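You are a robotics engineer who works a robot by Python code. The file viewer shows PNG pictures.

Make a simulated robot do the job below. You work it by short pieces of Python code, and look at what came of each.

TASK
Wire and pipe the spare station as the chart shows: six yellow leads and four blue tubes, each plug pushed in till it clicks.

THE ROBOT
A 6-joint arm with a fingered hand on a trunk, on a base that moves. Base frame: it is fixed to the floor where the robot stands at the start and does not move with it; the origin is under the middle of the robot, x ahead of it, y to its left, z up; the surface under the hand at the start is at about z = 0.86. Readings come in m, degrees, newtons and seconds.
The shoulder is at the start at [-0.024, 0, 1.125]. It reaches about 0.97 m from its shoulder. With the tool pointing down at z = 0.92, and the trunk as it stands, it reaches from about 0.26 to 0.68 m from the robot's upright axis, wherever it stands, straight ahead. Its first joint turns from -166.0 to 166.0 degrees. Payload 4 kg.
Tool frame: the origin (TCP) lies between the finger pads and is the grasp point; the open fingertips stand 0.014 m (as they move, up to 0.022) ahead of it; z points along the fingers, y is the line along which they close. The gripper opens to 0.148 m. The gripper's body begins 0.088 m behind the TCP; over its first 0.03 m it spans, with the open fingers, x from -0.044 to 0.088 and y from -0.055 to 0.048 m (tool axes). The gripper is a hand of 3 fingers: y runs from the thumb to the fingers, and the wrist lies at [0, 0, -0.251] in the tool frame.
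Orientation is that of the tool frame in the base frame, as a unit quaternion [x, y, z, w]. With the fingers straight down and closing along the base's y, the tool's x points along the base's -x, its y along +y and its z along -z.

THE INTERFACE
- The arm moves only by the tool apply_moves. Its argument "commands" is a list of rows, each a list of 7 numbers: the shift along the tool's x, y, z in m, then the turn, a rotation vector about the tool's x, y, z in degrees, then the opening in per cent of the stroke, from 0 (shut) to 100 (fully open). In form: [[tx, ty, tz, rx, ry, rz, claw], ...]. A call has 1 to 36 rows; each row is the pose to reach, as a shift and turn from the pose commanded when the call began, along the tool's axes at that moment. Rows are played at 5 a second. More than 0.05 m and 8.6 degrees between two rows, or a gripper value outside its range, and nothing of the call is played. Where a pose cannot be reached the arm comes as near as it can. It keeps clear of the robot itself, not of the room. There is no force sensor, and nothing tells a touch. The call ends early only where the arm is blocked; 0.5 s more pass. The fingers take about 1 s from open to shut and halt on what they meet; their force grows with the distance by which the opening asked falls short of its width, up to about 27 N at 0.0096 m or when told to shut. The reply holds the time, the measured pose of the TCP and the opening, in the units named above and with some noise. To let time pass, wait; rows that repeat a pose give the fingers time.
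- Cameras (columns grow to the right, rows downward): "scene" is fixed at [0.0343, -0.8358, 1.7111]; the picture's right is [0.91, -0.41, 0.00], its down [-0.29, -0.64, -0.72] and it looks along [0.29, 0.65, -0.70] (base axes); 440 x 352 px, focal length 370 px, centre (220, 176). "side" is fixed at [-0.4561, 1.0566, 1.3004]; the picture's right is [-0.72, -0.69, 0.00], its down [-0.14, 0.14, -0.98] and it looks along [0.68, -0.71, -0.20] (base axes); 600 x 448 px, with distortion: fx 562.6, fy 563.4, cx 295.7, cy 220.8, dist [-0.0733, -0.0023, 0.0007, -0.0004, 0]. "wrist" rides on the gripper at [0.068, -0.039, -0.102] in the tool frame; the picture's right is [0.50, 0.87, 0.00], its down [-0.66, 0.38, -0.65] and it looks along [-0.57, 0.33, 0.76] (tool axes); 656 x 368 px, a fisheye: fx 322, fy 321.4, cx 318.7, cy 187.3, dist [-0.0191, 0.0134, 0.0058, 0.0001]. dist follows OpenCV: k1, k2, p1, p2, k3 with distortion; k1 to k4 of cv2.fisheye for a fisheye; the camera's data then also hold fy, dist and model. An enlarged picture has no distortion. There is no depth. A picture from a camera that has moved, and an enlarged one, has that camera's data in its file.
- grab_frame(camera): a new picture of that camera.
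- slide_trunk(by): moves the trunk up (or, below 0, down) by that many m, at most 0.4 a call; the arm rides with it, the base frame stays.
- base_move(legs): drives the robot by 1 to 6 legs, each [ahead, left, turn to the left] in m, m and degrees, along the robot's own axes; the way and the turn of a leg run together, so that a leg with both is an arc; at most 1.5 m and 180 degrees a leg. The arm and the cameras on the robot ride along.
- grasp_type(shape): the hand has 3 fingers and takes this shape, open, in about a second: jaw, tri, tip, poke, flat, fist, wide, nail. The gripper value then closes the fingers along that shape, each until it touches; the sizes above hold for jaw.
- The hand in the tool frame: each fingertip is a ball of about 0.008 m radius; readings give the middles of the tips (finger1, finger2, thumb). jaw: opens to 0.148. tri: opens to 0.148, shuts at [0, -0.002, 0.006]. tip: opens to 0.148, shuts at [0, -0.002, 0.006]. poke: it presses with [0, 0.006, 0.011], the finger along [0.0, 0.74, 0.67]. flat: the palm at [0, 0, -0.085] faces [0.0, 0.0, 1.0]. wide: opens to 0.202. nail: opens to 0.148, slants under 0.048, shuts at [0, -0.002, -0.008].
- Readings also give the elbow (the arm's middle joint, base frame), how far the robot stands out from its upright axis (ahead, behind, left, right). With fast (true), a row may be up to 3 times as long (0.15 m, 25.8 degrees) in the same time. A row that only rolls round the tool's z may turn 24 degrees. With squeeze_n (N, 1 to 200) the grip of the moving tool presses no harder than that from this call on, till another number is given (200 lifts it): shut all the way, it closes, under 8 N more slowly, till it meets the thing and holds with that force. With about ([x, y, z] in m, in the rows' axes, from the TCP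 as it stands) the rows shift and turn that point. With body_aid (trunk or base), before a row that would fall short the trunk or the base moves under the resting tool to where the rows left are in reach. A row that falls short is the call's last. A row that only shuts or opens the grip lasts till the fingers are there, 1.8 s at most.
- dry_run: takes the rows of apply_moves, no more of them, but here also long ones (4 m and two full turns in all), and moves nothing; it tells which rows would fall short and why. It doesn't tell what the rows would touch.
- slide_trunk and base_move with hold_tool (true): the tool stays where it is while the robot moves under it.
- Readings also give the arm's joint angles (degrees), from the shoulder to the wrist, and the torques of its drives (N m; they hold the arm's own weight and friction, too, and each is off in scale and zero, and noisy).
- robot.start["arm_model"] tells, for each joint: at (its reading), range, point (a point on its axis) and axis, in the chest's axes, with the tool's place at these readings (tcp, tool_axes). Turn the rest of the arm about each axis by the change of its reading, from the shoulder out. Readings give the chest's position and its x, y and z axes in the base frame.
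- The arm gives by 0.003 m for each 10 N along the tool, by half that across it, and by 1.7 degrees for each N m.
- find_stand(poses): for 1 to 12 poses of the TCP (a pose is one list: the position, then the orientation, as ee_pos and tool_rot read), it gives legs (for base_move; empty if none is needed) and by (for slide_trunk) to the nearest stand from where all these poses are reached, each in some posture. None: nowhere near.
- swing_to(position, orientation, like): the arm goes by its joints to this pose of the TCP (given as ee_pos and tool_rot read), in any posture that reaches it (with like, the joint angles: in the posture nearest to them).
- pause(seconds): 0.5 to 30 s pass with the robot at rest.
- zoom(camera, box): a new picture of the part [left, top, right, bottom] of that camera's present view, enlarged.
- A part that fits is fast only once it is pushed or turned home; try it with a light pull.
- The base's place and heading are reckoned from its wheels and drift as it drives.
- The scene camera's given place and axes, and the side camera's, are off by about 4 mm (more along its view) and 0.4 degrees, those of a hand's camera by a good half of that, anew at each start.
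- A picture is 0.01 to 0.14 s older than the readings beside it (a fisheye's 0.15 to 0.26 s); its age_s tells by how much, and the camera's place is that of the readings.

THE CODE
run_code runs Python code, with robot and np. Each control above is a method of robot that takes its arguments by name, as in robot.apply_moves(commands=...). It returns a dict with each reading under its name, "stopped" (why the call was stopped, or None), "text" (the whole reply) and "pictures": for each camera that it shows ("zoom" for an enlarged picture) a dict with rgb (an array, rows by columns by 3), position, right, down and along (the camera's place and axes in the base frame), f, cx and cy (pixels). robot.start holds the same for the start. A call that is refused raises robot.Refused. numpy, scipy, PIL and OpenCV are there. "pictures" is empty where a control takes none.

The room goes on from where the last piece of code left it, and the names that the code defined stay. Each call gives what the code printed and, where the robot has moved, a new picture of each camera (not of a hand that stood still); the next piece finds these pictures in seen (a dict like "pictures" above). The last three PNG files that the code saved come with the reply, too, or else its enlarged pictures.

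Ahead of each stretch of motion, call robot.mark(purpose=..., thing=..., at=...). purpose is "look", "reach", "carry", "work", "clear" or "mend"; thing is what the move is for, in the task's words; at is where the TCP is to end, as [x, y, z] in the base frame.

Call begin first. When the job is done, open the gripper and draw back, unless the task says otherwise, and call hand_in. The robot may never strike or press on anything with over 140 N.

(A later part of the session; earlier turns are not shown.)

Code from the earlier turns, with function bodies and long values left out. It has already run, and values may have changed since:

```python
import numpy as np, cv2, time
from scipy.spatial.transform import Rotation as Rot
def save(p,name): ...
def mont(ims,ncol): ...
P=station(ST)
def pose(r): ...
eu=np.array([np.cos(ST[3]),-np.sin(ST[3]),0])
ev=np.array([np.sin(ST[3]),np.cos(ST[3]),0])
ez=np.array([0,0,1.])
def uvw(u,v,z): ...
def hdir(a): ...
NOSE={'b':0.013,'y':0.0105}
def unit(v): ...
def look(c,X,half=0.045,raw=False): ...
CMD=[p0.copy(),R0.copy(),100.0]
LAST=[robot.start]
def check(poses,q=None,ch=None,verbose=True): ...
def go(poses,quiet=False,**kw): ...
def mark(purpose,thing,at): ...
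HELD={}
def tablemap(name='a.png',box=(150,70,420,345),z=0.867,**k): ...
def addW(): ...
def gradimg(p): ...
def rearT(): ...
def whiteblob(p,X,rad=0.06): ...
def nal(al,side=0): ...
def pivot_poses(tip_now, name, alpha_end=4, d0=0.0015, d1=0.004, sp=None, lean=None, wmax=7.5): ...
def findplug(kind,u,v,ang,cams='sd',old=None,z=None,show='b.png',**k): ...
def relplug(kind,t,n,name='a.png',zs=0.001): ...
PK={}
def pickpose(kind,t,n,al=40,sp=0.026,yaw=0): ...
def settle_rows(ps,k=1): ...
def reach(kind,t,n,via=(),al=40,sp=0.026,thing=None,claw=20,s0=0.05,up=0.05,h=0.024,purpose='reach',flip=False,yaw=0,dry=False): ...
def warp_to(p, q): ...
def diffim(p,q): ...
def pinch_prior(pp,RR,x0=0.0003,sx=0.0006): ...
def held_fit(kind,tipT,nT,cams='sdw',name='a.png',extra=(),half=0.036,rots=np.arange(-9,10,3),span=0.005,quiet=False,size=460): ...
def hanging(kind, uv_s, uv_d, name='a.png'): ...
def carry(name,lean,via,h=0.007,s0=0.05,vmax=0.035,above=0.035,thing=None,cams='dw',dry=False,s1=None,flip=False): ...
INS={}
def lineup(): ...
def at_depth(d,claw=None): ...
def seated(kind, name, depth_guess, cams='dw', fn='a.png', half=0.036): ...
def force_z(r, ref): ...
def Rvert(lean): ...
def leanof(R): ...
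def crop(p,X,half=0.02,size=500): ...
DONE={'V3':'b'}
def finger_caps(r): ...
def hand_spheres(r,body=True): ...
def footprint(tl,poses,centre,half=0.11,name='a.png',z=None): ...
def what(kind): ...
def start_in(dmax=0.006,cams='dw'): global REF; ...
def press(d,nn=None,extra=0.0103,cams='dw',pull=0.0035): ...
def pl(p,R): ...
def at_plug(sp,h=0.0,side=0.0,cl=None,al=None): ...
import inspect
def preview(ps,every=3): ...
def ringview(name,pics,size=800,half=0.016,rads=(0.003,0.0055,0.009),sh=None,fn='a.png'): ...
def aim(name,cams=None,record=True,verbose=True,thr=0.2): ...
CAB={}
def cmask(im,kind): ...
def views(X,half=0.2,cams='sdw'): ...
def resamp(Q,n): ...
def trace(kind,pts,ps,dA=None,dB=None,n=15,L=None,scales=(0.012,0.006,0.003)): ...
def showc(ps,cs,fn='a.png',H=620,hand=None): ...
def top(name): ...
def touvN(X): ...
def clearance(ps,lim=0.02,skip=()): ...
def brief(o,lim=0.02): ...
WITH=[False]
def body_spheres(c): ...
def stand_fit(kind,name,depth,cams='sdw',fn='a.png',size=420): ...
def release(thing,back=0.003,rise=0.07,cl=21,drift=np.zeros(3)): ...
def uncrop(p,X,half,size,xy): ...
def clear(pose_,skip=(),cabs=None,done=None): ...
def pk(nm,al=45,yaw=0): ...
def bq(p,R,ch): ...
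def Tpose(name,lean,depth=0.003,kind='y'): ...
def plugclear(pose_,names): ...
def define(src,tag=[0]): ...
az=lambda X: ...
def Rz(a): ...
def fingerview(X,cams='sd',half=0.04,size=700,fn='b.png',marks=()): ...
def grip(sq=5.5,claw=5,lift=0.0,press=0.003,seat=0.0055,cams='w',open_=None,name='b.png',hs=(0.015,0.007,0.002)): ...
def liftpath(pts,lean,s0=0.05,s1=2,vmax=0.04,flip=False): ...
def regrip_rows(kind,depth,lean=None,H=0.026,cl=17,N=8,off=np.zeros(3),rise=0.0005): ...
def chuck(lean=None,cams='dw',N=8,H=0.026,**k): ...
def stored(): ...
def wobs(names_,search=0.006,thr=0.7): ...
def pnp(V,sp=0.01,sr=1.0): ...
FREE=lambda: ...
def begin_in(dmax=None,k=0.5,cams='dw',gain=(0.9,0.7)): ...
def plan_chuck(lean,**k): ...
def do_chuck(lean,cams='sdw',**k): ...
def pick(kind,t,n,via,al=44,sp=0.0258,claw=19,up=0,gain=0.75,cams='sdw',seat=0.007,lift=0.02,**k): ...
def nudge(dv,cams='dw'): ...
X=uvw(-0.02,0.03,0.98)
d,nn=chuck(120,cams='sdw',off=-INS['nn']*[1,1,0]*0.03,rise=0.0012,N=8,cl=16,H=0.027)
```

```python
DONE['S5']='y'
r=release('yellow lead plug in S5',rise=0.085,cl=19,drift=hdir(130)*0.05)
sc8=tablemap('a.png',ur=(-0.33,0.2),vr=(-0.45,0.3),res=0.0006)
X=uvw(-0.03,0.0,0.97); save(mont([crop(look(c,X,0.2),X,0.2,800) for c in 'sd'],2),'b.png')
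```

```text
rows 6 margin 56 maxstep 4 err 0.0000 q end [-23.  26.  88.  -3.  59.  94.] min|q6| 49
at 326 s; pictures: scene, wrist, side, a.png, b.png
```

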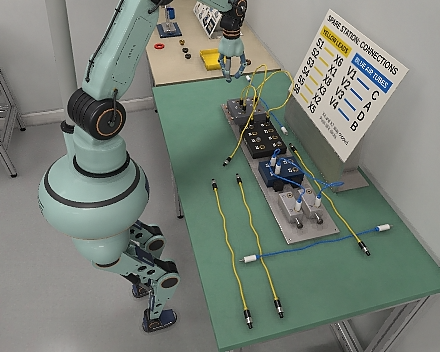

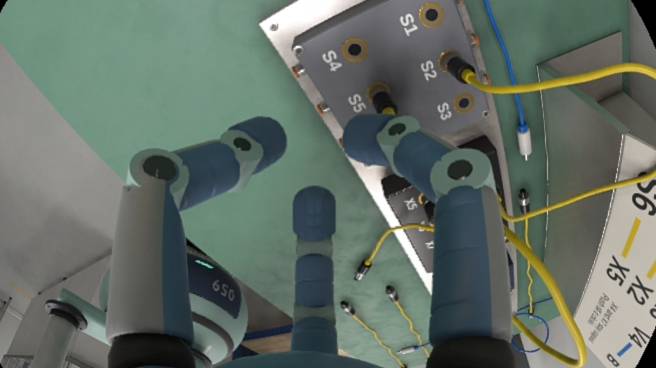

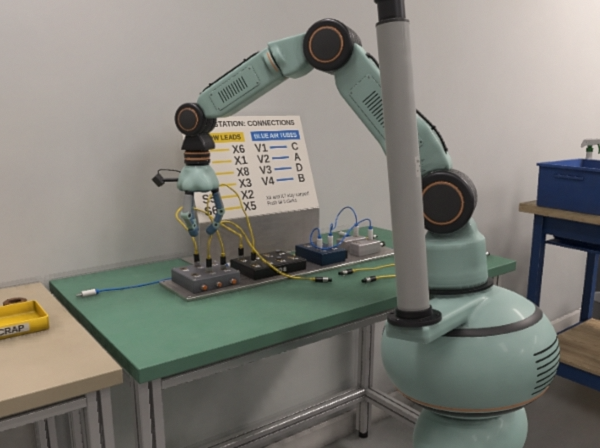

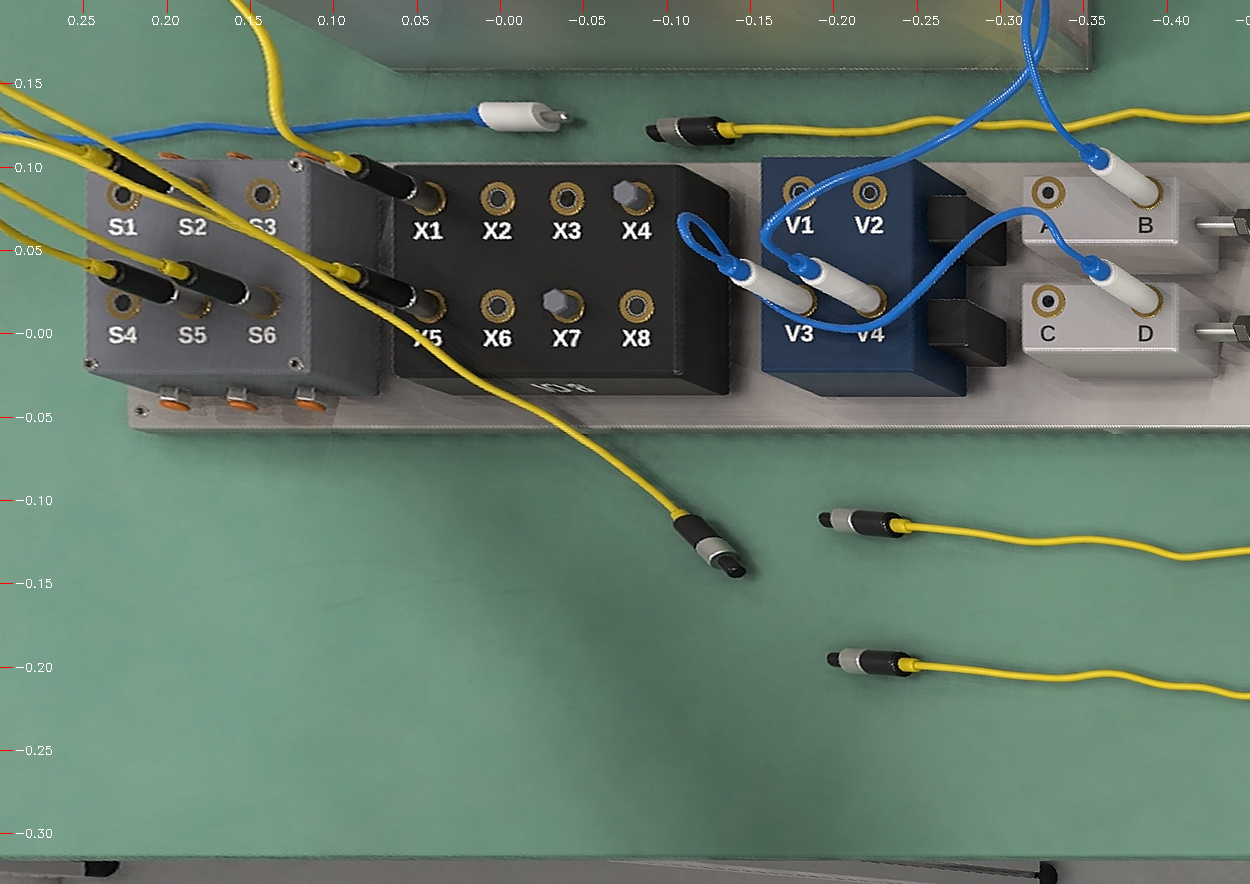

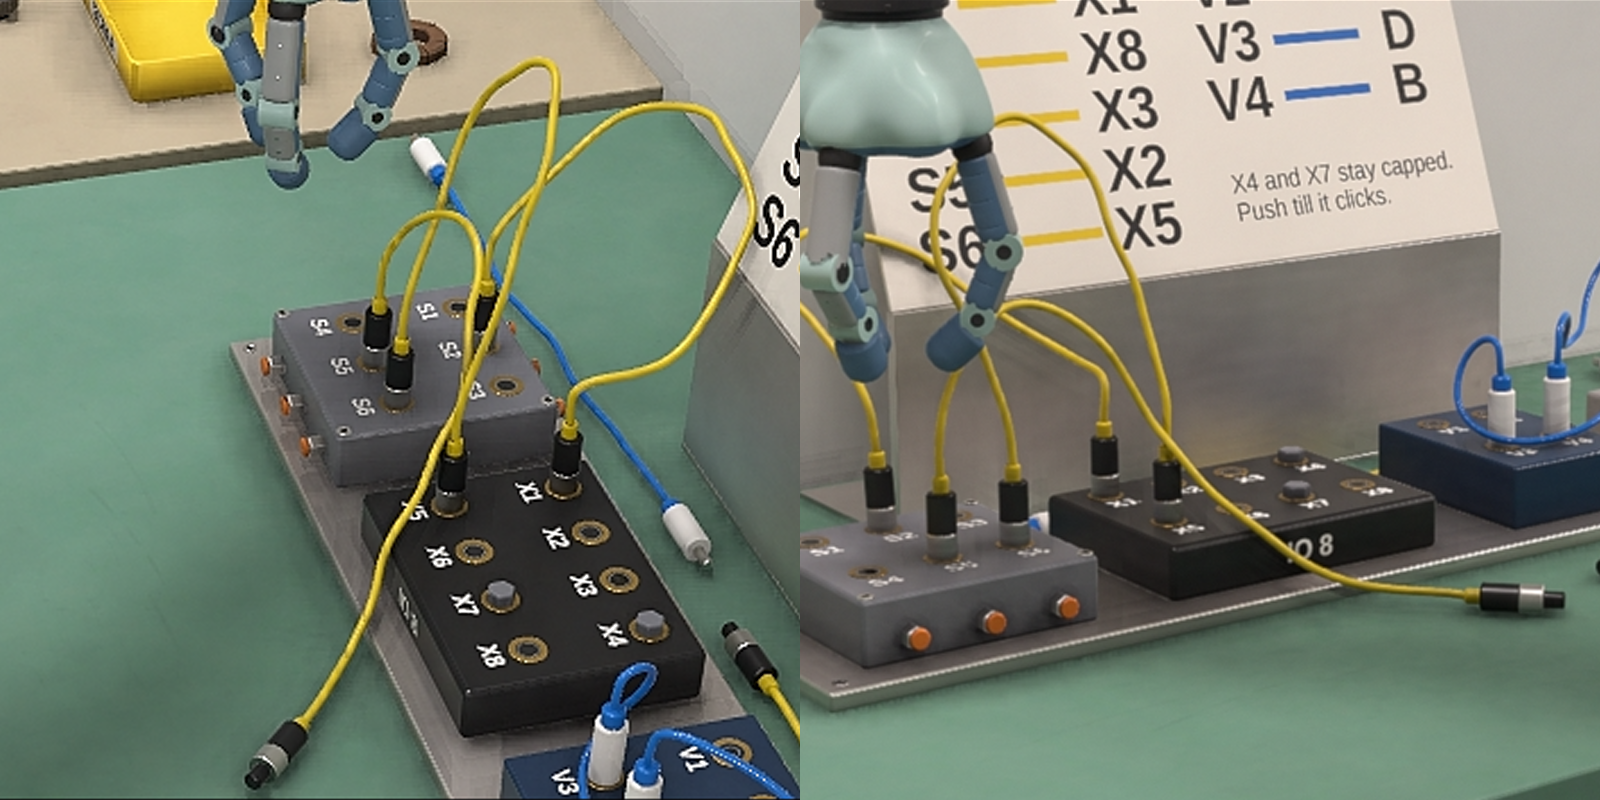

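```python
t,n,_=findplug('y',-0.143,-0.143,225,cams='sd',show=None)
vs=views(uvw(-0.02,0.0,0.98),0.2,cams='sd')
CAB['S5']=trace('y',[top('S5'),uvw(0.002,0.12,0.985),uvw(0.01,0.07,1.003),uvw(-0.005,0.02,0.96),uvw(-0.03,-0.02,0.91),uvw(-0.075,-0.07,0.877),t-n*0.05],vs,ez,-n,scales=(0.006,0.003))
CAB['X5']=trace('y',[top('X5'),uvw(0.005,0,0.99),uvw(0.025,0.0,1.06),uvw(0.04,0.035,1.112),uvw(0.025,0.075,1.08),uvw(0.005,0.088,1.0),top('S6')],vs,ez,ez,scales=(0.006,0.003))
showc(vs,[CAB['S5'],CAB['X5']],'b.png',H=760)
for al,yaw in ((44,0),(48,0),(44,-8),(44,8)):
    print(al,yaw,brief(clear(pickpose('y',t,n,al,0.0258,yaw)[:2]+(19,))))
```

```text
tip uv [-0.1436 -0.1432  0.8676] ang -134.9 pitch 0.2 [(188, 189, 0.12), (198, 199, 0.1)] score 4.7
44 0 cX5 -39 table -1 X 4 plate 8 cS5 12
48 0 cX5 -23 table -1 X 7 plate 10 cS5 12
44 -8 cX5 -38 table -1 X 3 plate 9 cS5 11
44 8 cX5 -20 table -1 cS5 6 X 7 plate 8
at 326 s; pictures: b.png
```

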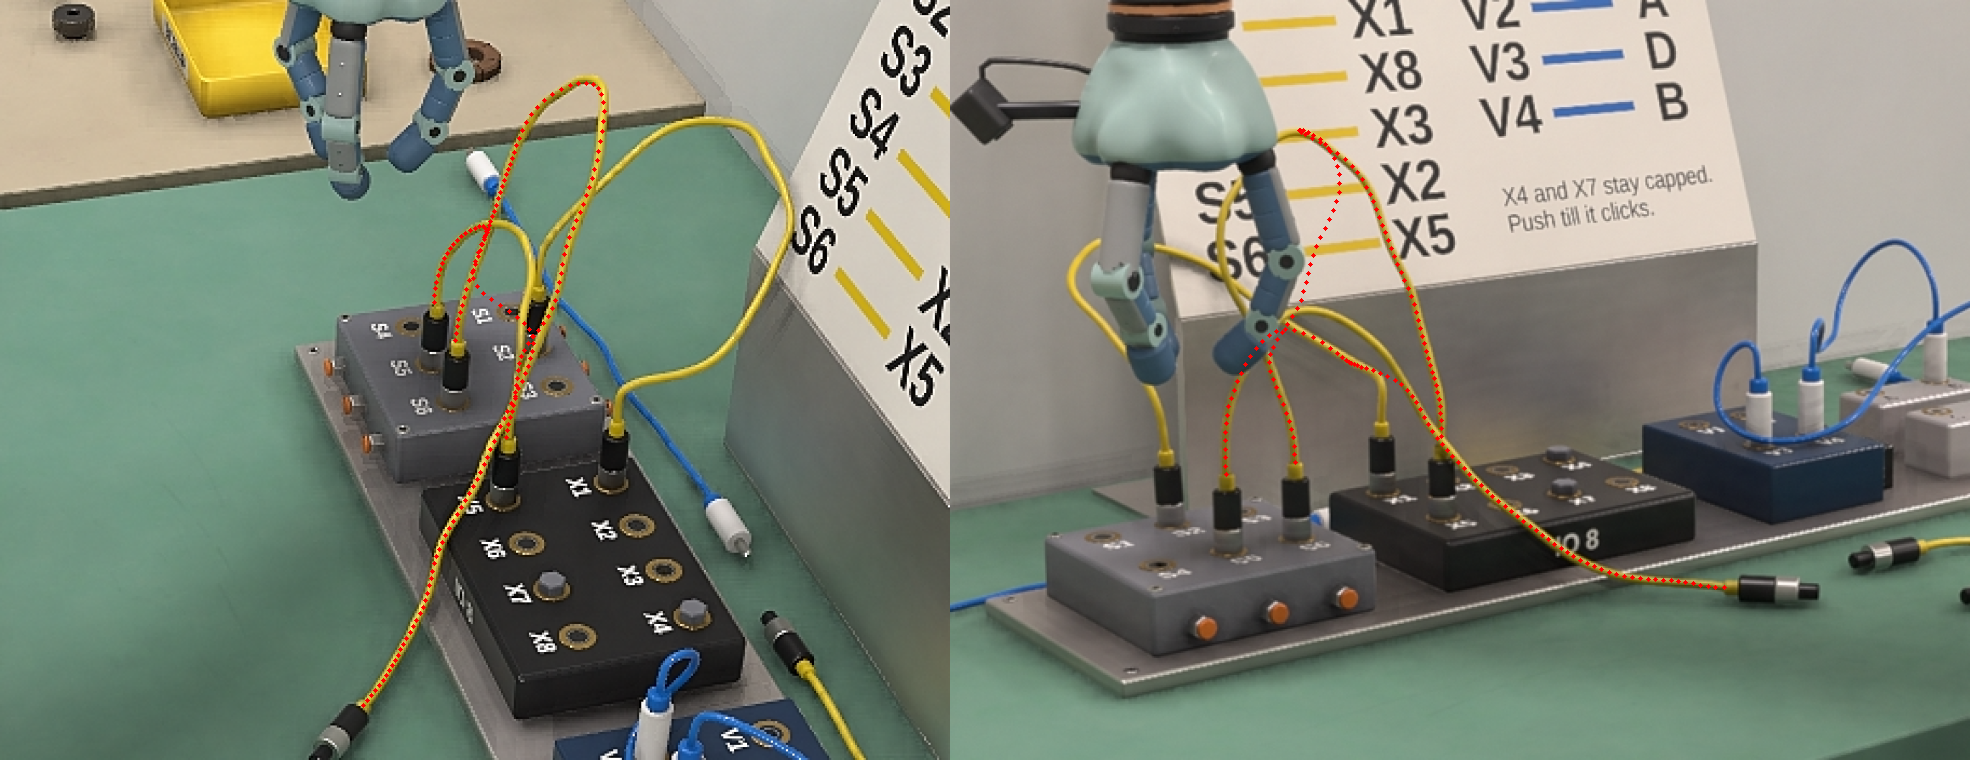

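```python
define(inspect.getsource(reach).replace("yaw=0,dry=False):","yaw=0,dry=False,pre=None):").replace("[hov+ez*0.045-nh*0.008,hov]","[hov+(ez*0.045-nh*0.008 if pre is None else pre),hov]"))
via=[uvw(-0.15,0.12,1.03),uvw(-0.215,-0.06,1.0)]; pre=hdir(225)*0.055+ez*0.025
ps=reach('y',t,n,via=via,al=46,sp=0.0262,claw=18,up=0,dry=True,pre=pre); b_=clearance(ps,lim=0.03); ok,qs,st=check(ps,verbose=False); print(qs[::2].round(0))
for i,pz in enumerate(ps[-6:]): print(brief(clear(pz)))
```

```text
q [ -5.  40.  99. -22.  75. -17.]
rows 19 margin 25 maxstep 9 err 0.0000 q end [ -5.  40.  99. -22.  75. -17.] min|q6| 59
clear mm(row): cX5 -25(18) X 12(18) cS5 21(18) table 23(18) plate 28(18)
[[-24.  24.  91.  -4.  59.  93.]
 [-28.  17. 101.  -6.  61.  86.]
 [-29.  14. 106.  -8.  65.  75.]
 [-28.  12. 112.  -9.  67.  60.]
 [-24.  10. 118. -11.  68.  44.]
 [-18.  10. 121. -13.  69.  27.]
 [-12.  14. 121. -17.  70.  10.]
 [ -5.  23. 117. -22.  70.  -7.]
 [ -2.  35. 106. -24.  72. -18.]
 [ -5.  40.  99. -22.  75. -17.]]



cX5 13
cX5 -15 X 19
cX5 -25 X 12
at 326 s; pictures: none, as the robot has not moved
```

```python
r=reach('y',t,n,via=via,al=46,sp=0.0262,claw=18,up=0,pre=pre)
X=uvw(-0.05,-0.05,0.95); save(mont([crop(look(c,X,0.16),X,0.16,800) for c in 'sd'],2),'b.png')
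```

```text
q [ -5.  40.  99. -22.  75. -17.]
rows 19 margin 25 maxstep 9 err 0.0000 q end [ -5.  40.  99. -22.  75. -17.] min|q6| 59
t 330.6 stop None uvz [-0.117  -0.1146  0.9059] err(world mm) [-0.4  1.3  1.5] rot [ 0.13  0.18 -0.25] gap 0.0277
  tips [[18.2, 9.6, 6.3], [-18.6, 11.2, 6.1], [-0.6, -22.3, 5.5]] q [-4.8, 40.0, 0.0, 98.3, -22.2, 75.2, -17.0] tq [-0.8, -20.44, -0.57, -3.93, -0.16, 0.69, 0.02]
hand camera: shift uvz [-0.3 -1.3 -0.9] ang -135.2 [(130, 131, 0.06)] score 4.9
at 331 s; pictures: scene, wrist, side, a.png, b.png
```

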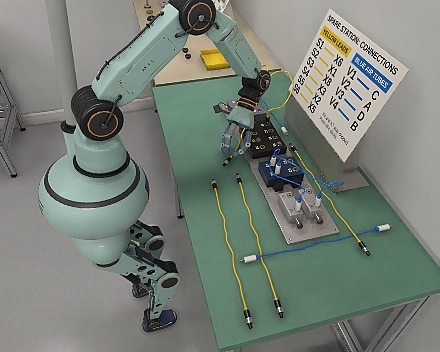

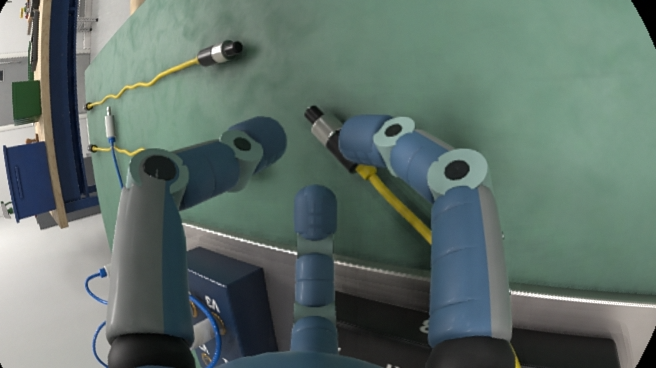

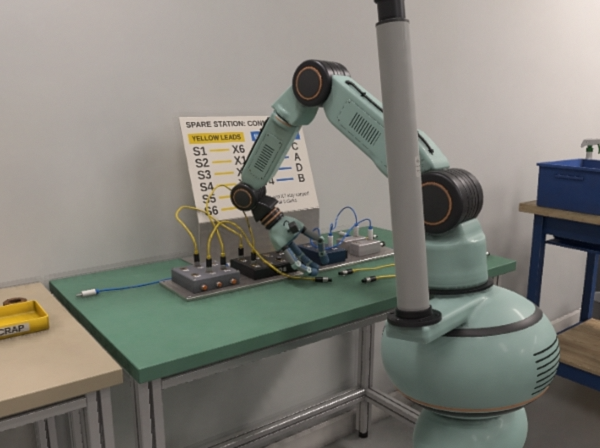

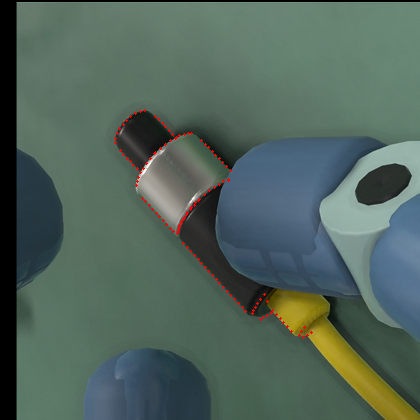

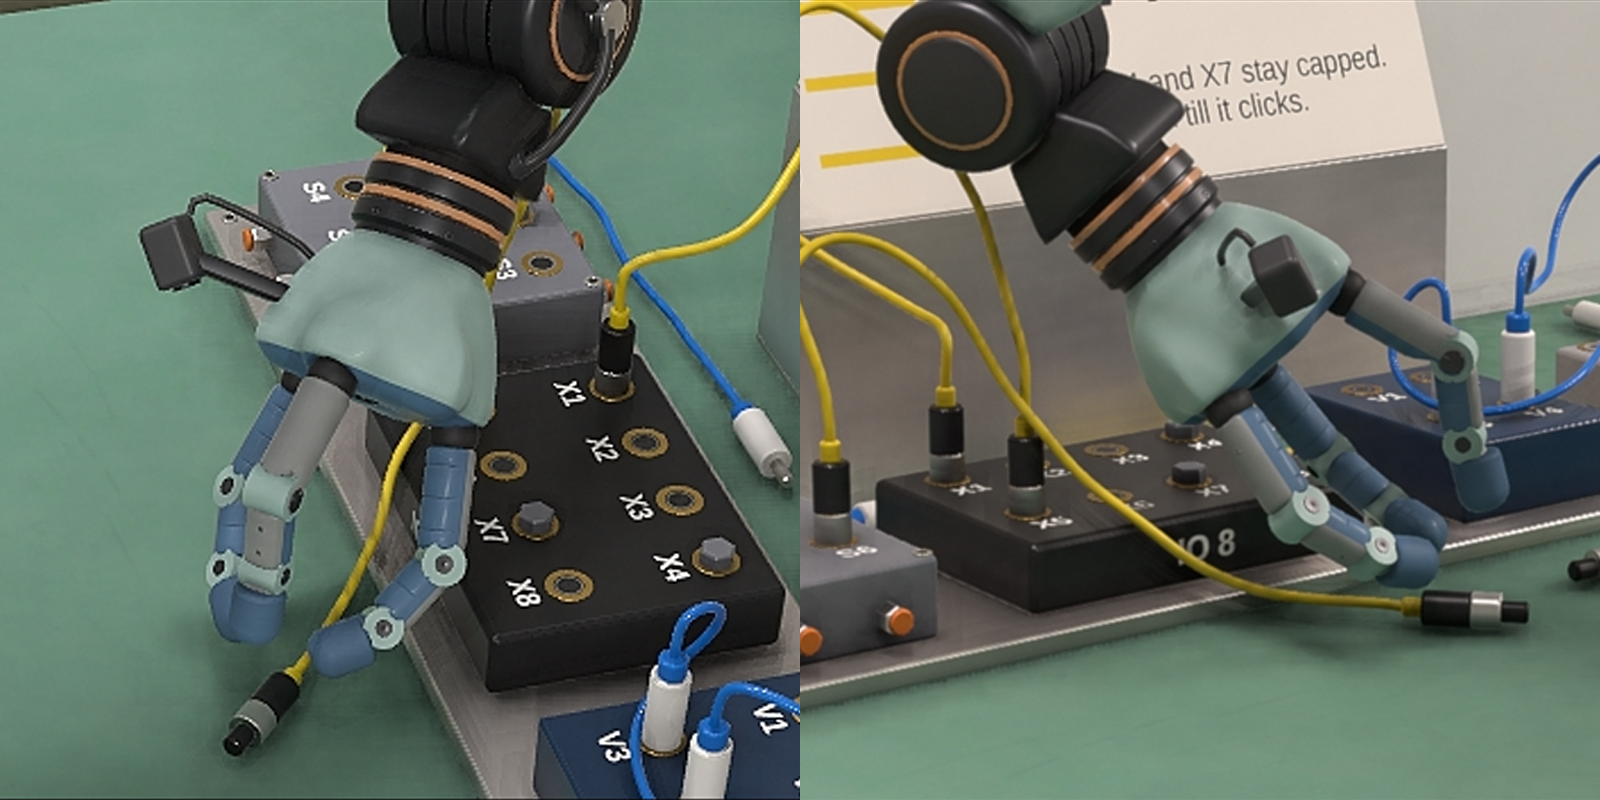

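```python
PK['t2']=PK['t']+(PK['t2']-PK['t'])*0.7
tT,nT=grip(lift=0.02,cams='sdw',seat=0.0065); WITH[0]=True; CAB.pop('S5',None)
via=[uvw(-0.125,-0.135,0.965),uvw(-0.06,-0.135,1.02),uvw(0.035,-0.075,1.02)]
for lean in (230,240):
    ps=carry('X2',lean,via,s0=0.05,s1=3,dry=True); b_=clearance(ps)
preview(ps)
```

```text
rows 7 margin 42 maxstep 2 err 0.0000 q end [ -4.  44.  98. -23.  72. -16.] min|q6| 72
t 333.0 stop None uvz [-0.1184 -0.1194  0.8747] err(world mm) [0.9 0.1 1.5] rot [0.04 0.23 0.  ] gap 0.0165
  tips [[12.9, 3.6, 4.3], [-13.2, 3.7, 3.3], [0.2, -12.4, 4.6]] q [-4.3, 43.3, 0.0, 98.3, -22.9, 72.0, -15.9] tq [0.04, -17.84, 0.23, -3.05, -0.06, -0.39, -0.02]
table force [0.9 1.2 8.1]
t 334.4 stop None uvz [-0.1183 -0.1199  0.8996] err(world mm) [ 0.9 -0.4 -0.1] rot [ 0.04 -0.01  0.06] gap 0.0156
  tips [[13.2, 4.5, 5.1], [-12.4, 5.6, 4.7], [0.3, -11.1, 3.8]] q [-4.4, 40.2, 0.0, 99.0, -22.5, 74.1, -16.9] tq [-0.55, -19.7, 0.12, -4.38, -0.19, 0.82, 0.03]
tip [ -0.1 -18.8  31.9] alpha 43.5 side -0.7 tilt 87.5 sp 27.2 off [ 0.4 -1.2 -1.1] [(131, 133, 0.01), (138, 139, 0.1), (107, 120, 0.09)] score [3.7, 4.1, 4.8] shifts [[0.7, 0.2, -0.3], [0.5, 0.5, -0.1], [-0.0, 0.0, -0.0]]
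q [  17.   29.  114.   86.   38. -133.]
rows 20 margin 31 maxstep 10 err 0.0000 q end [  17.   29.  114.   86.   38. -133.] min|q6| 38
clear mm(row): cX5 -16(0) X 6(19) pX1 18(19)
q [  19.   32.  108.   74.   45. -130.]
rows 19 margin 36 maxstep 9 err 0.0000 q end [  19.   32.  108.   74.   45. -130.] min|q6| 45
clear mm(row): cX5 -16(0) X 6(18) pX1 20(18)
0 tip [-0.152 -0.151  0.904] nose az -134 pitch -3 hand lean 45/44 low 0.896 cam [-0.146 -0.042  1.022]
3 tip [-0.162 -0.166  0.948] nose az -139 pitch -14 hand lean 19/36 low 0.943 cam [-0.143 -0.106  1.097]
6 tip [-0.142 -0.162  0.971] nose az -147 pitch -30 hand lean 344/31 low 0.974 cam [-0.133 -0.162  1.132]
9 tip [-0.095 -0.148  0.981] nose az -158 pitch -50 hand lean 305/32 low 0.994 cam [-0.121 -0.198  1.132]
12 tip [-0.036 -0.12   0.973] nose az -173 pitch -71 hand lean 269/37 low 0.987 cam [-0.113 -0.192  1.094]
15 tip [ 0.043 -0.067  0.967] nose az 59 pitch nan hand lean 241/44 low 0.980 cam [-0.076 -0.131  1.055]
18 tip [ 0.062 -0.04   0.908] nose az 59 pitch nan hand lean 241/44 low 0.920 cam [-0.057 -0.105  0.995]
at 334 s; pictures: scene, wrist, side, b.png
```

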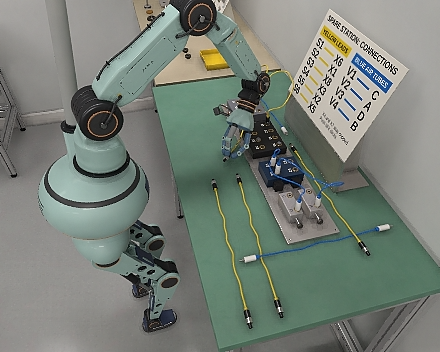

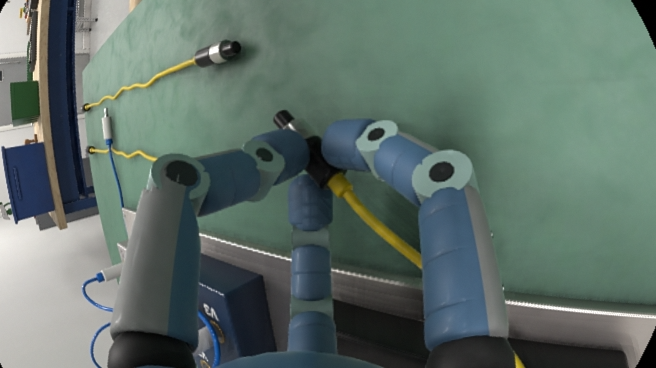

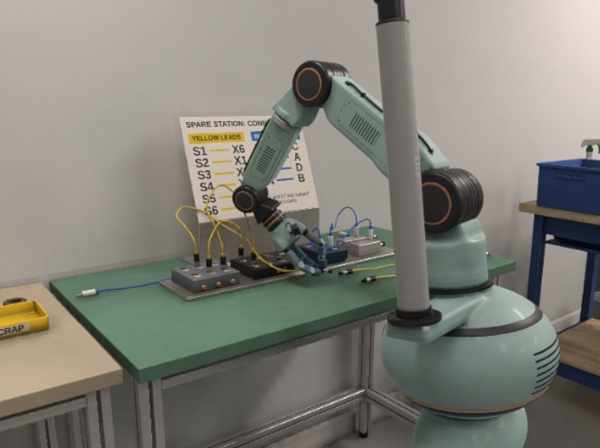

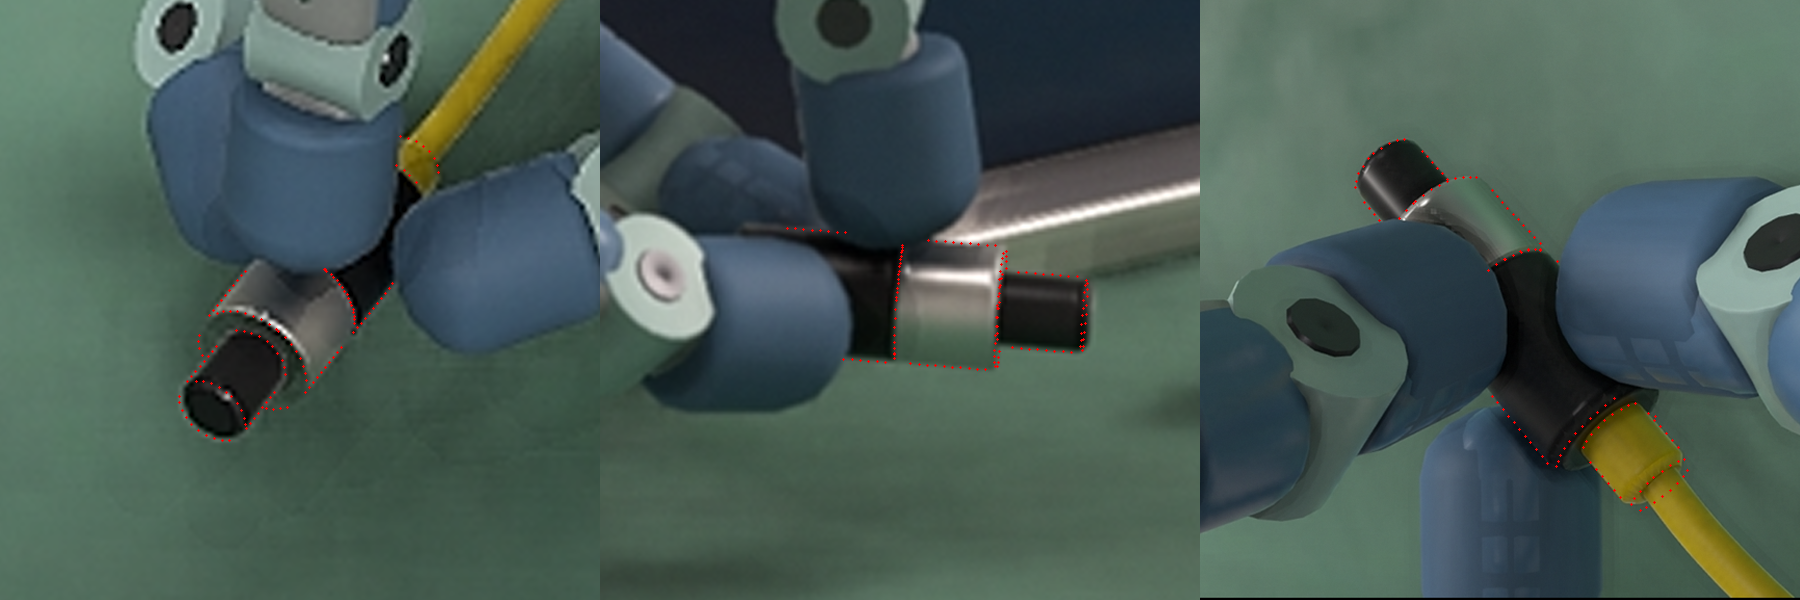

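```python
def aim_w(name,verbose=True):
    V=wobs(FREE(),search=0.004,thr=0.6); x=pnp(V,sp=0.002,sr=0.25); pp=V['pose'][0]+x[:3]; RR=Rot.from_rotvec(x[3:]).as_matrix()@V['pose'][1]
    e=pp+RR@HELD['tip']-P[name]; print('by sockets',[o[0] for o in V['obs']],'tip - socket (u,v,z)',np.round([e@eu*1000,e@ev*1000,e[2]*1000],2)); return e
r=carry('X2',238,via,s0=0.05,s1=3,cams='dw'); ew=aim_w('X2')
X=uvw(0.02,0.02,0.99); save(mont([crop(look(c,X,0.17),X,0.17,700) for c in 'sd'],2),'b.png')
```

```text
q [  18.   31.  109.   76.   44. -131.]
rows 19 margin 36 maxstep 9 err 0.0000 q end [  18.   31.  109.   76.   44. -131.] min|q6| 44
t 338.7 stop None uvz [ 0.0573 -0.047   0.9439] err(world mm) [-0.7  0.4  0.3] rot [ 0.26 -0.12  0.11] gap 0.0156
  tips [[13.2, 4.5, 5.1], [-12.4, 5.6, 4.7], [0.3, -11.1, 3.8]] q [18.6, 31.1, 0.0, 108.9, 76.1, 44.0, -130.8] tq [0.45, -18.8, 0.04, -4.61, 0.47, 0.45, -0.04]
tip [  0.3 -17.4  33. ] alpha 40.6 side -0.2 tilt 3.1 sp 27.0 off [ 0.4 -1.3 -1.1] [(76, 105, 0.0), (106, 119, 0.06)] score [4.2, 2.9] shifts [[1.4, 1.3, 0.3], [-0.0, 0.0, -0.0]]
[('d', 0.26, [-0.4, -0.4, -0.1], [2.2, 3.7, 7.8]), ('w', 0.97, [-0.7, -0.1, -1.0], [1.1, 2.0, 8.4])]
tip - socket (u,v,z mm) [2.39 2.94 7.22] sd [0.3  0.15 0.23]
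true-reading [ 1.5 -0.   0.5] [-0.08 -0.    0.11] rms 0.24 n 4
by sockets ['S1', 'X2', 'X3', 'X8'] tip - socket (u,v,z) [1.2  2.31 8.03]
at 340 s; pictures: scene, wrist, side, a.png, b.png
```

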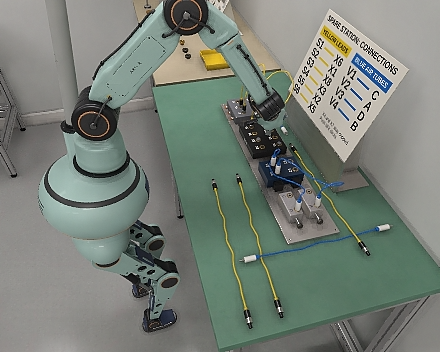

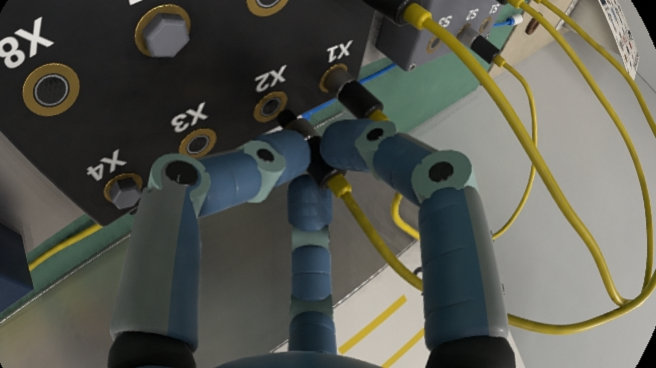

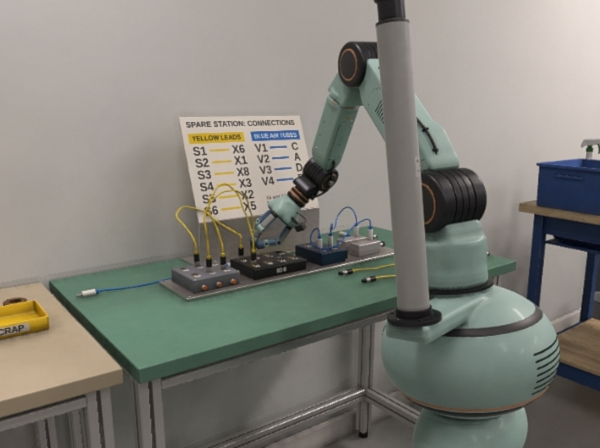

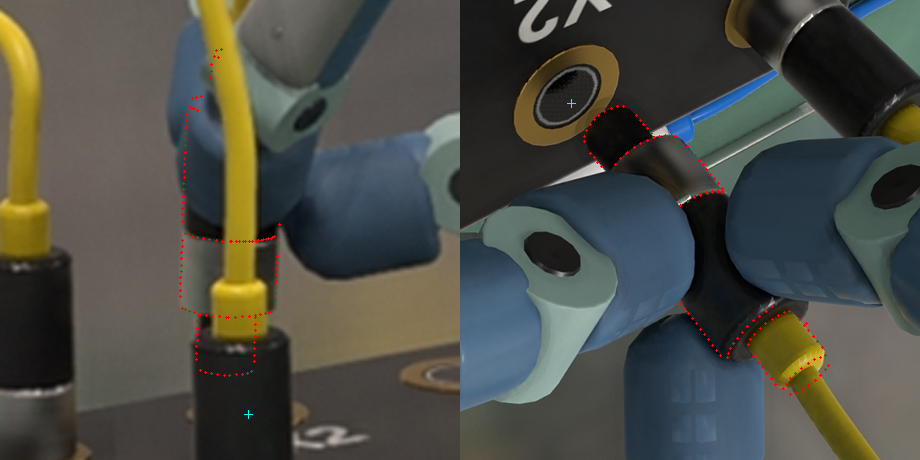

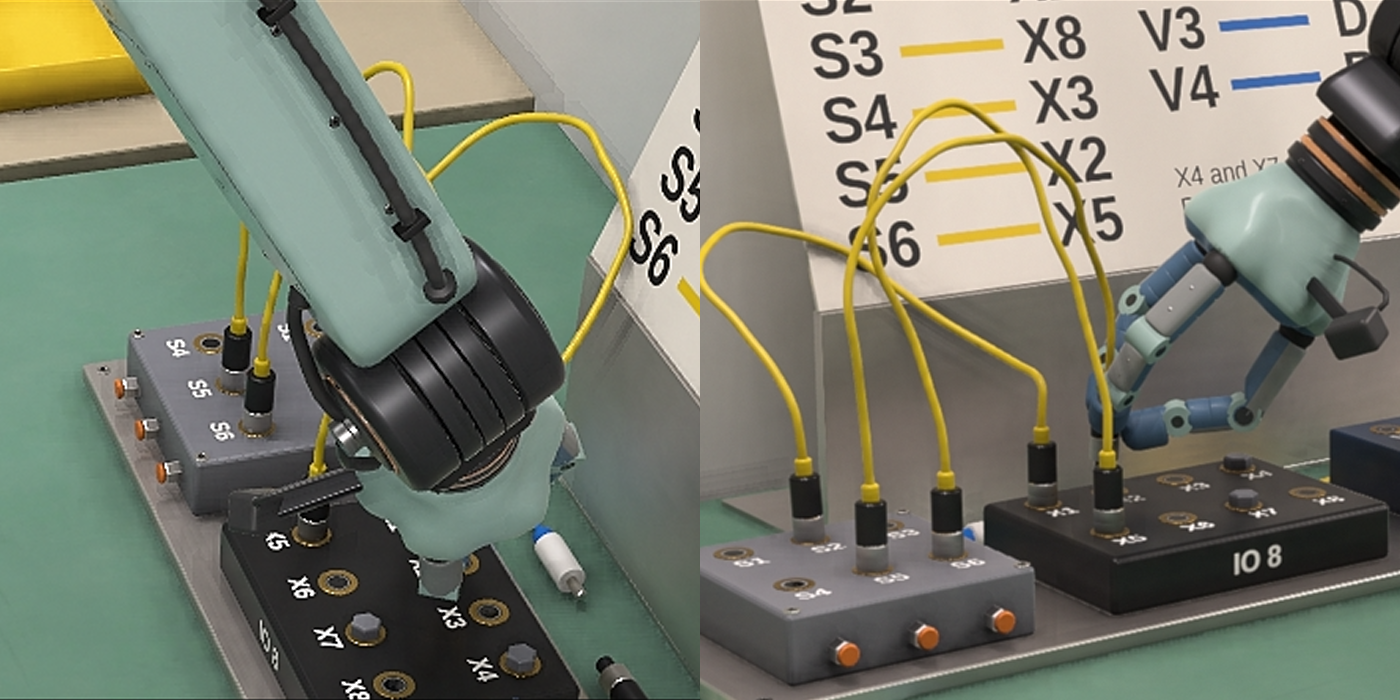

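```python
HELD['e']=HELD['e']*0.7+ew*0.3
d,nn=begin_in(dmax=0.0057,cams='dw',k=0.8,gain=(0.9,0.85)); ew=aim_w('X2')
```

```text
rows 7 margin 38 maxstep 3 err 0.0000 q end [  18.   32.  109.   75.   41. -130.] min|q6| 41
t 341.8 stop None uvz [ 0.0571 -0.047   0.9322] err(world mm) [0.7 1.  1.3] rot [ 0.25  0.11 -0.04] gap 0.0157
  tips [[13.0, 6.3, 4.8], [-12.4, 5.6, 4.7], [-0.2, -9.8, 4.3]] q [17.7, 31.7, 0.0, 108.7, 74.4, 41.6, -129.3] tq [-0.28, -15.78, -0.06, -3.52, 0.1, 0.1, 0.08]
force [ 0.  -0.5  5.2]
tip [  1.4 -17.8  30.8] alpha 44.8 side 2.3 tilt 4.5 sp 25.8 off [-0.  -0.6 -0.6] [(64, 103, 0.02), (108, 119, 0.09)] score [3.4, 2.1] shifts [[0.9, -0.1, 3.0], [0.0, -0.0, -0.0]]
[('d', 0.24, [-0.5, -0.5, -0.1], [-1.9, -0.1, -1.0]), ('w', 0.53, [-1.2, 0.3, -1.6], [-2.0, -0.8, -2.4])]
tip - socket (u,v,z mm) [-1.88 -0.44 -1.26] sd [0.71 0.65 0.37]
depth 1.47 top leans (u,v deg) [2.6 0.4] [(64, 110, 0.01), (105, 111, 0.09)] [[-0.0, -0.0, 0.0], [-0.8, 0.5, -3.5]]
true-reading [-0.  -1.1  1.3] [-0.04  0.02  0.13] rms 0.29 n 2
by sockets ['S1', 'X8'] tip - socket (u,v,z) [-2.69 -1.35 -1.97]
at 342 s; pictures: scene, wrist, side, a.png
```

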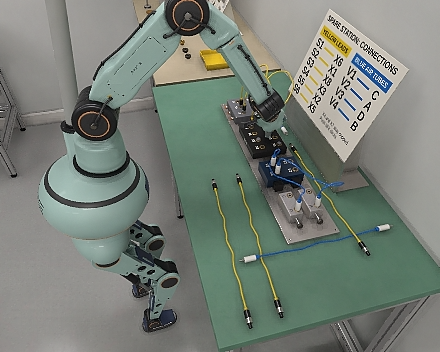

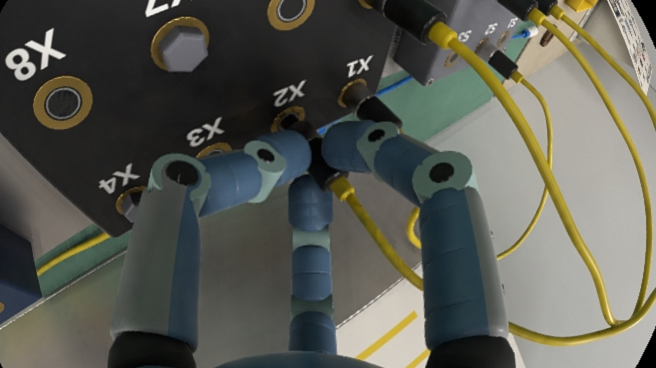

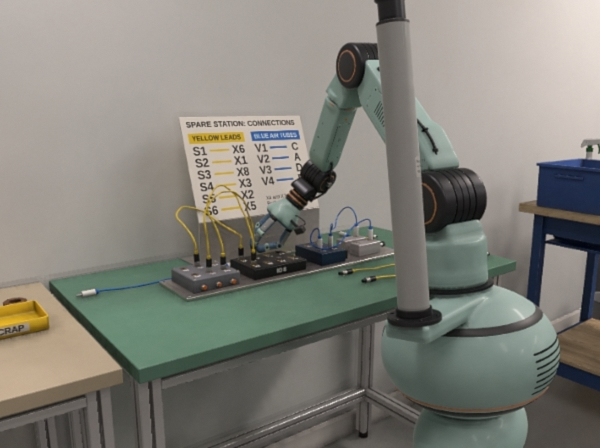

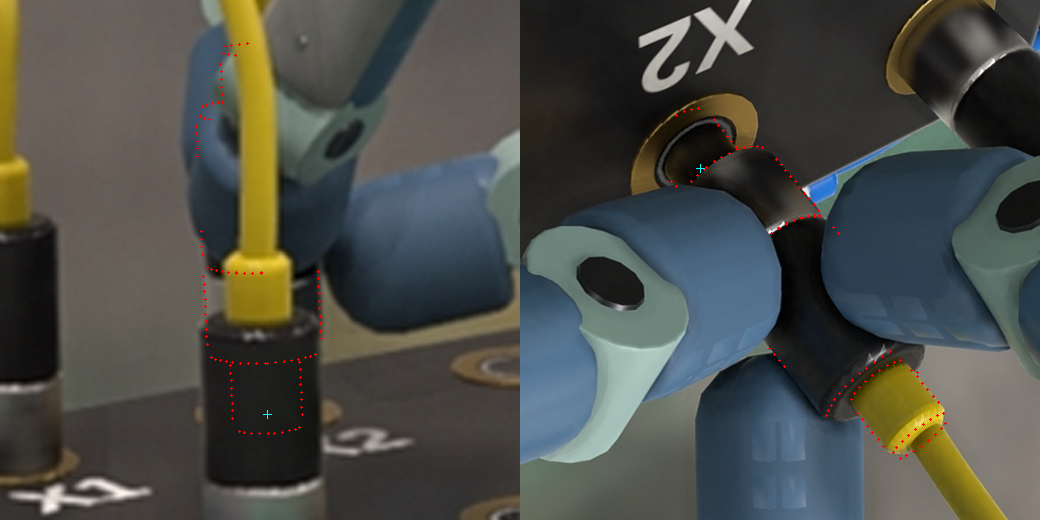

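```python
INS['nn']=unit(-ez-(eu*0.045+ev*0.01))
ok,b_=plan_chuck(245,N=9,cl=16.5)
if ok and min(v[0] for k,v in b_.items() if k[0]=='p')>0.002: d,nn=do_chuck(245,N=9,cl=16.5,cams='sw')
```

```text
g0 [-1.   9.1  5. ] h0 25.6
rows 10 margin 38 maxstep 12 err 0.0000 q end [  1.  35.  87.   0.  51. -57.] min|q6| 36
clear mm(row): X 2(0) pX1 7(11) cX5 7(9) cX1 13(10)
g0 [-1.   9.1  5. ] h0 25.6
rows 10 margin 38 maxstep 12 err 0.0000 q end [  1.  35.  87.   0.  51. -57.] min|q6| 36
t 344.6 stop None uvz [ 0.063  -0.0407  0.9386] err(world mm) [ 1.6  0.2 -0.6] rot [-0.15  0.29 -0.1 ] gap 0.025
  tips [[17.4, 9.2, 5.6], [-18.0, 10.3, 6.1], [0.1, -19.7, 6.7]] q [1.4, 34.6, 0.0, 86.6, 0.2, 51.4, -57.2] tq [-0.9, -20.64, 0.12, -6.34, -0.04, 0.13, 0.03]
t 346.0 stop None uvz [ 0.0627 -0.041   0.9381] err(world mm) [ 1.2 -0.1 -1.1] rot [-0.08  0.14 -0.1 ] gap 0.0123
  tips [[8.9, 5.0, 5.0], [-11.7, 8.1, 5.1], [0.2, -12.0, 5.4]] q [1.4, 34.7, 0.0, 86.7, 0.2, 51.3, -57.2] tq [-0.86, -21.48, 0.22, -6.48, 0.15, 0.09, 0.06]
depth 1.44 top leans (u,v deg) [ 4.6 -4.6] [(51, 51, 0.01), (103, 107, 0.08)] [[0.0, -0.0, 0.0], [-0.5, 0.2, -0.8]]
at 346 s; pictures: scene, wrist, side, a.png
```

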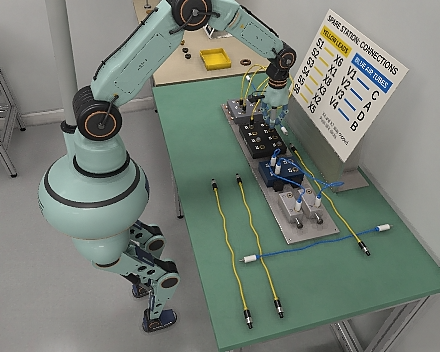

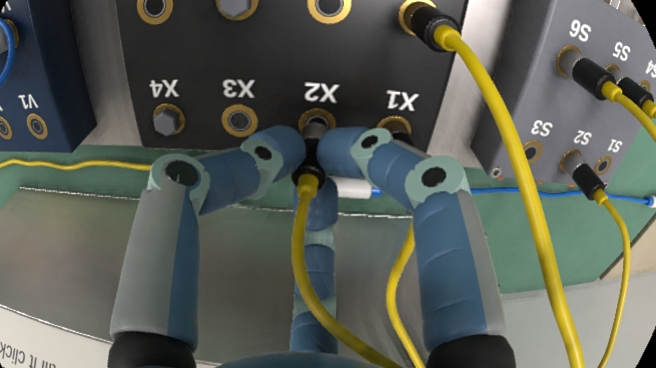

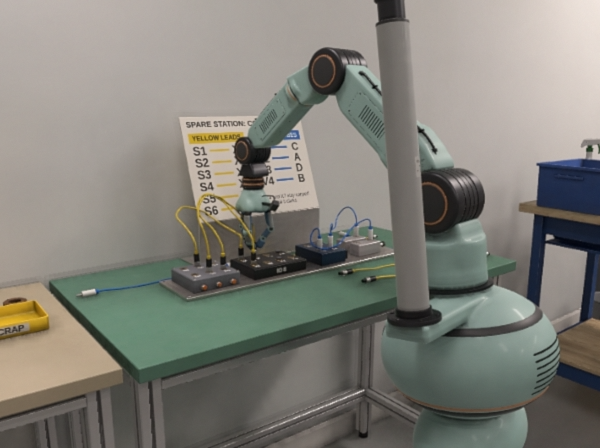

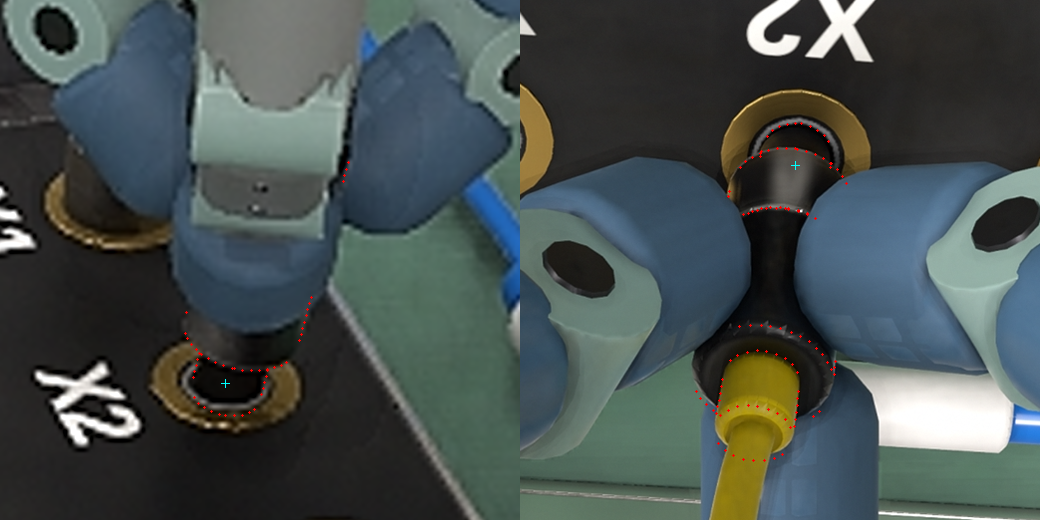

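```python
def press(d,nn=None,extra=0.0103,cams='dw',pull=0.0035,gain=0.7):
    kind=HELD['kind']; name=HELD['name']; p0=CMD[0].copy(); Rv=CMD[1].copy(); travel=NOSE[kind]-d
    lat=np.zeros(3) if nn is None else np.clip(nn*[1,1,0]*0.03*gain,-0.003,0.003); pv=p0+lat
    D_=travel+extra; mark('work',what(kind)+' into '+name,pv-ez*travel); z0=pose(LAST[0])[0][2]
    r=go([(p0+lat*f_-ez*D_*k,Rv,2) for k,f_ in ((0.08,0.5),(0.22,0.9),(0.42,1),(0.65,1),(0.83,1),(0.95,1),(1.0,1))]); print('push force',force_z(r,INS['ref']),'hand moved %.1f'%((z0-r['ee_pos'][2])*1000))
    X=P[name]+ez*0.016; a={c:look(c,X,0.036) for c in cams if c!='w'}; d1,_=stand_fit(kind,name,NOSE[kind],cams=cams,fn=None)
    if d1<NOSE[kind]-0.0025: print('NOT HOME'); save(mont([crop(a[c],X,0.03,500) for c in a],len(a)),'a.png'); return d1,None
    neutral=travel+0.0003; r=go([(pv-ez*x,Rv,2) for x in (neutral+0.005,neutral,neutral-pull,neutral-pull)]); print('pull force',force_z(r,INS['ref']))
    b={c:look(c,X,0.036) for c in a}; d2,_=stand_fit(kind,name,NOSE[kind],cams=cams,fn=None)
    save(mont([crop(x[c],X,0.03,380) for c in a for x in (a,b)],2*len(a)),'a.png'); INS.update(pv=pv,Rv=Rv); return d1,d2
res_=press(d,nn,cams='sw',gain=0.9)
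```

```text
t 347.6 stop None uvz [ 0.0591 -0.0396  0.9286] err(world mm) [-0.3 -0.5  8.2] rot [-0.1  -0.33 -0.13] gap 0.0125
  tips [[8.8, 5.2, 3.7], [-11.1, 7.7, 5.0], [0.2, -12.0, 5.4]] q [1.1, 35.3, 0.0, 87.7, -0.1, 49.2, -56.8] tq [-0.98, -9.98, -0.16, -0.94, 0.33, -0.18, 0.02]
push force [-1.2 -1.  19.6] hand moved 9.5
depth 10.05 top leans (u,v deg) [3.8 1. ] [(25, 25, 0.03), (84, 105, 0.16)] [[-0.0, 0.0, 0.0], [-4.6, -0.6, -3.1]]
t 348.5 stop None uvz [ 0.0597 -0.0406  0.9307] err(world mm) [ 0.1 -1.6 -3.2] rot [-0.19  0.18 -0.13] gap 0.012
  tips [[9.0, 4.2, 5.3], [-11.1, 7.7, 5.0], [0.2, -12.0, 5.4]] q [1.1, 35.0, 0.0, 87.6, 0.0, 50.0, -56.8] tq [-1.02, -25.2, -0.32, -8.68, 0.42, 0.21, 0.0]
pull force [ 0.2 -1.4 -8.2]
depth 10.40 top leans (u,v deg) [5.5 1.1] [(49, 53, 0.02), (84, 97, 0.15)] [[-0.0, 0.0, 0.0], [-1.7, -1.3, -0.4]]
at 349 s; pictures: scene, wrist, side, a.png
```

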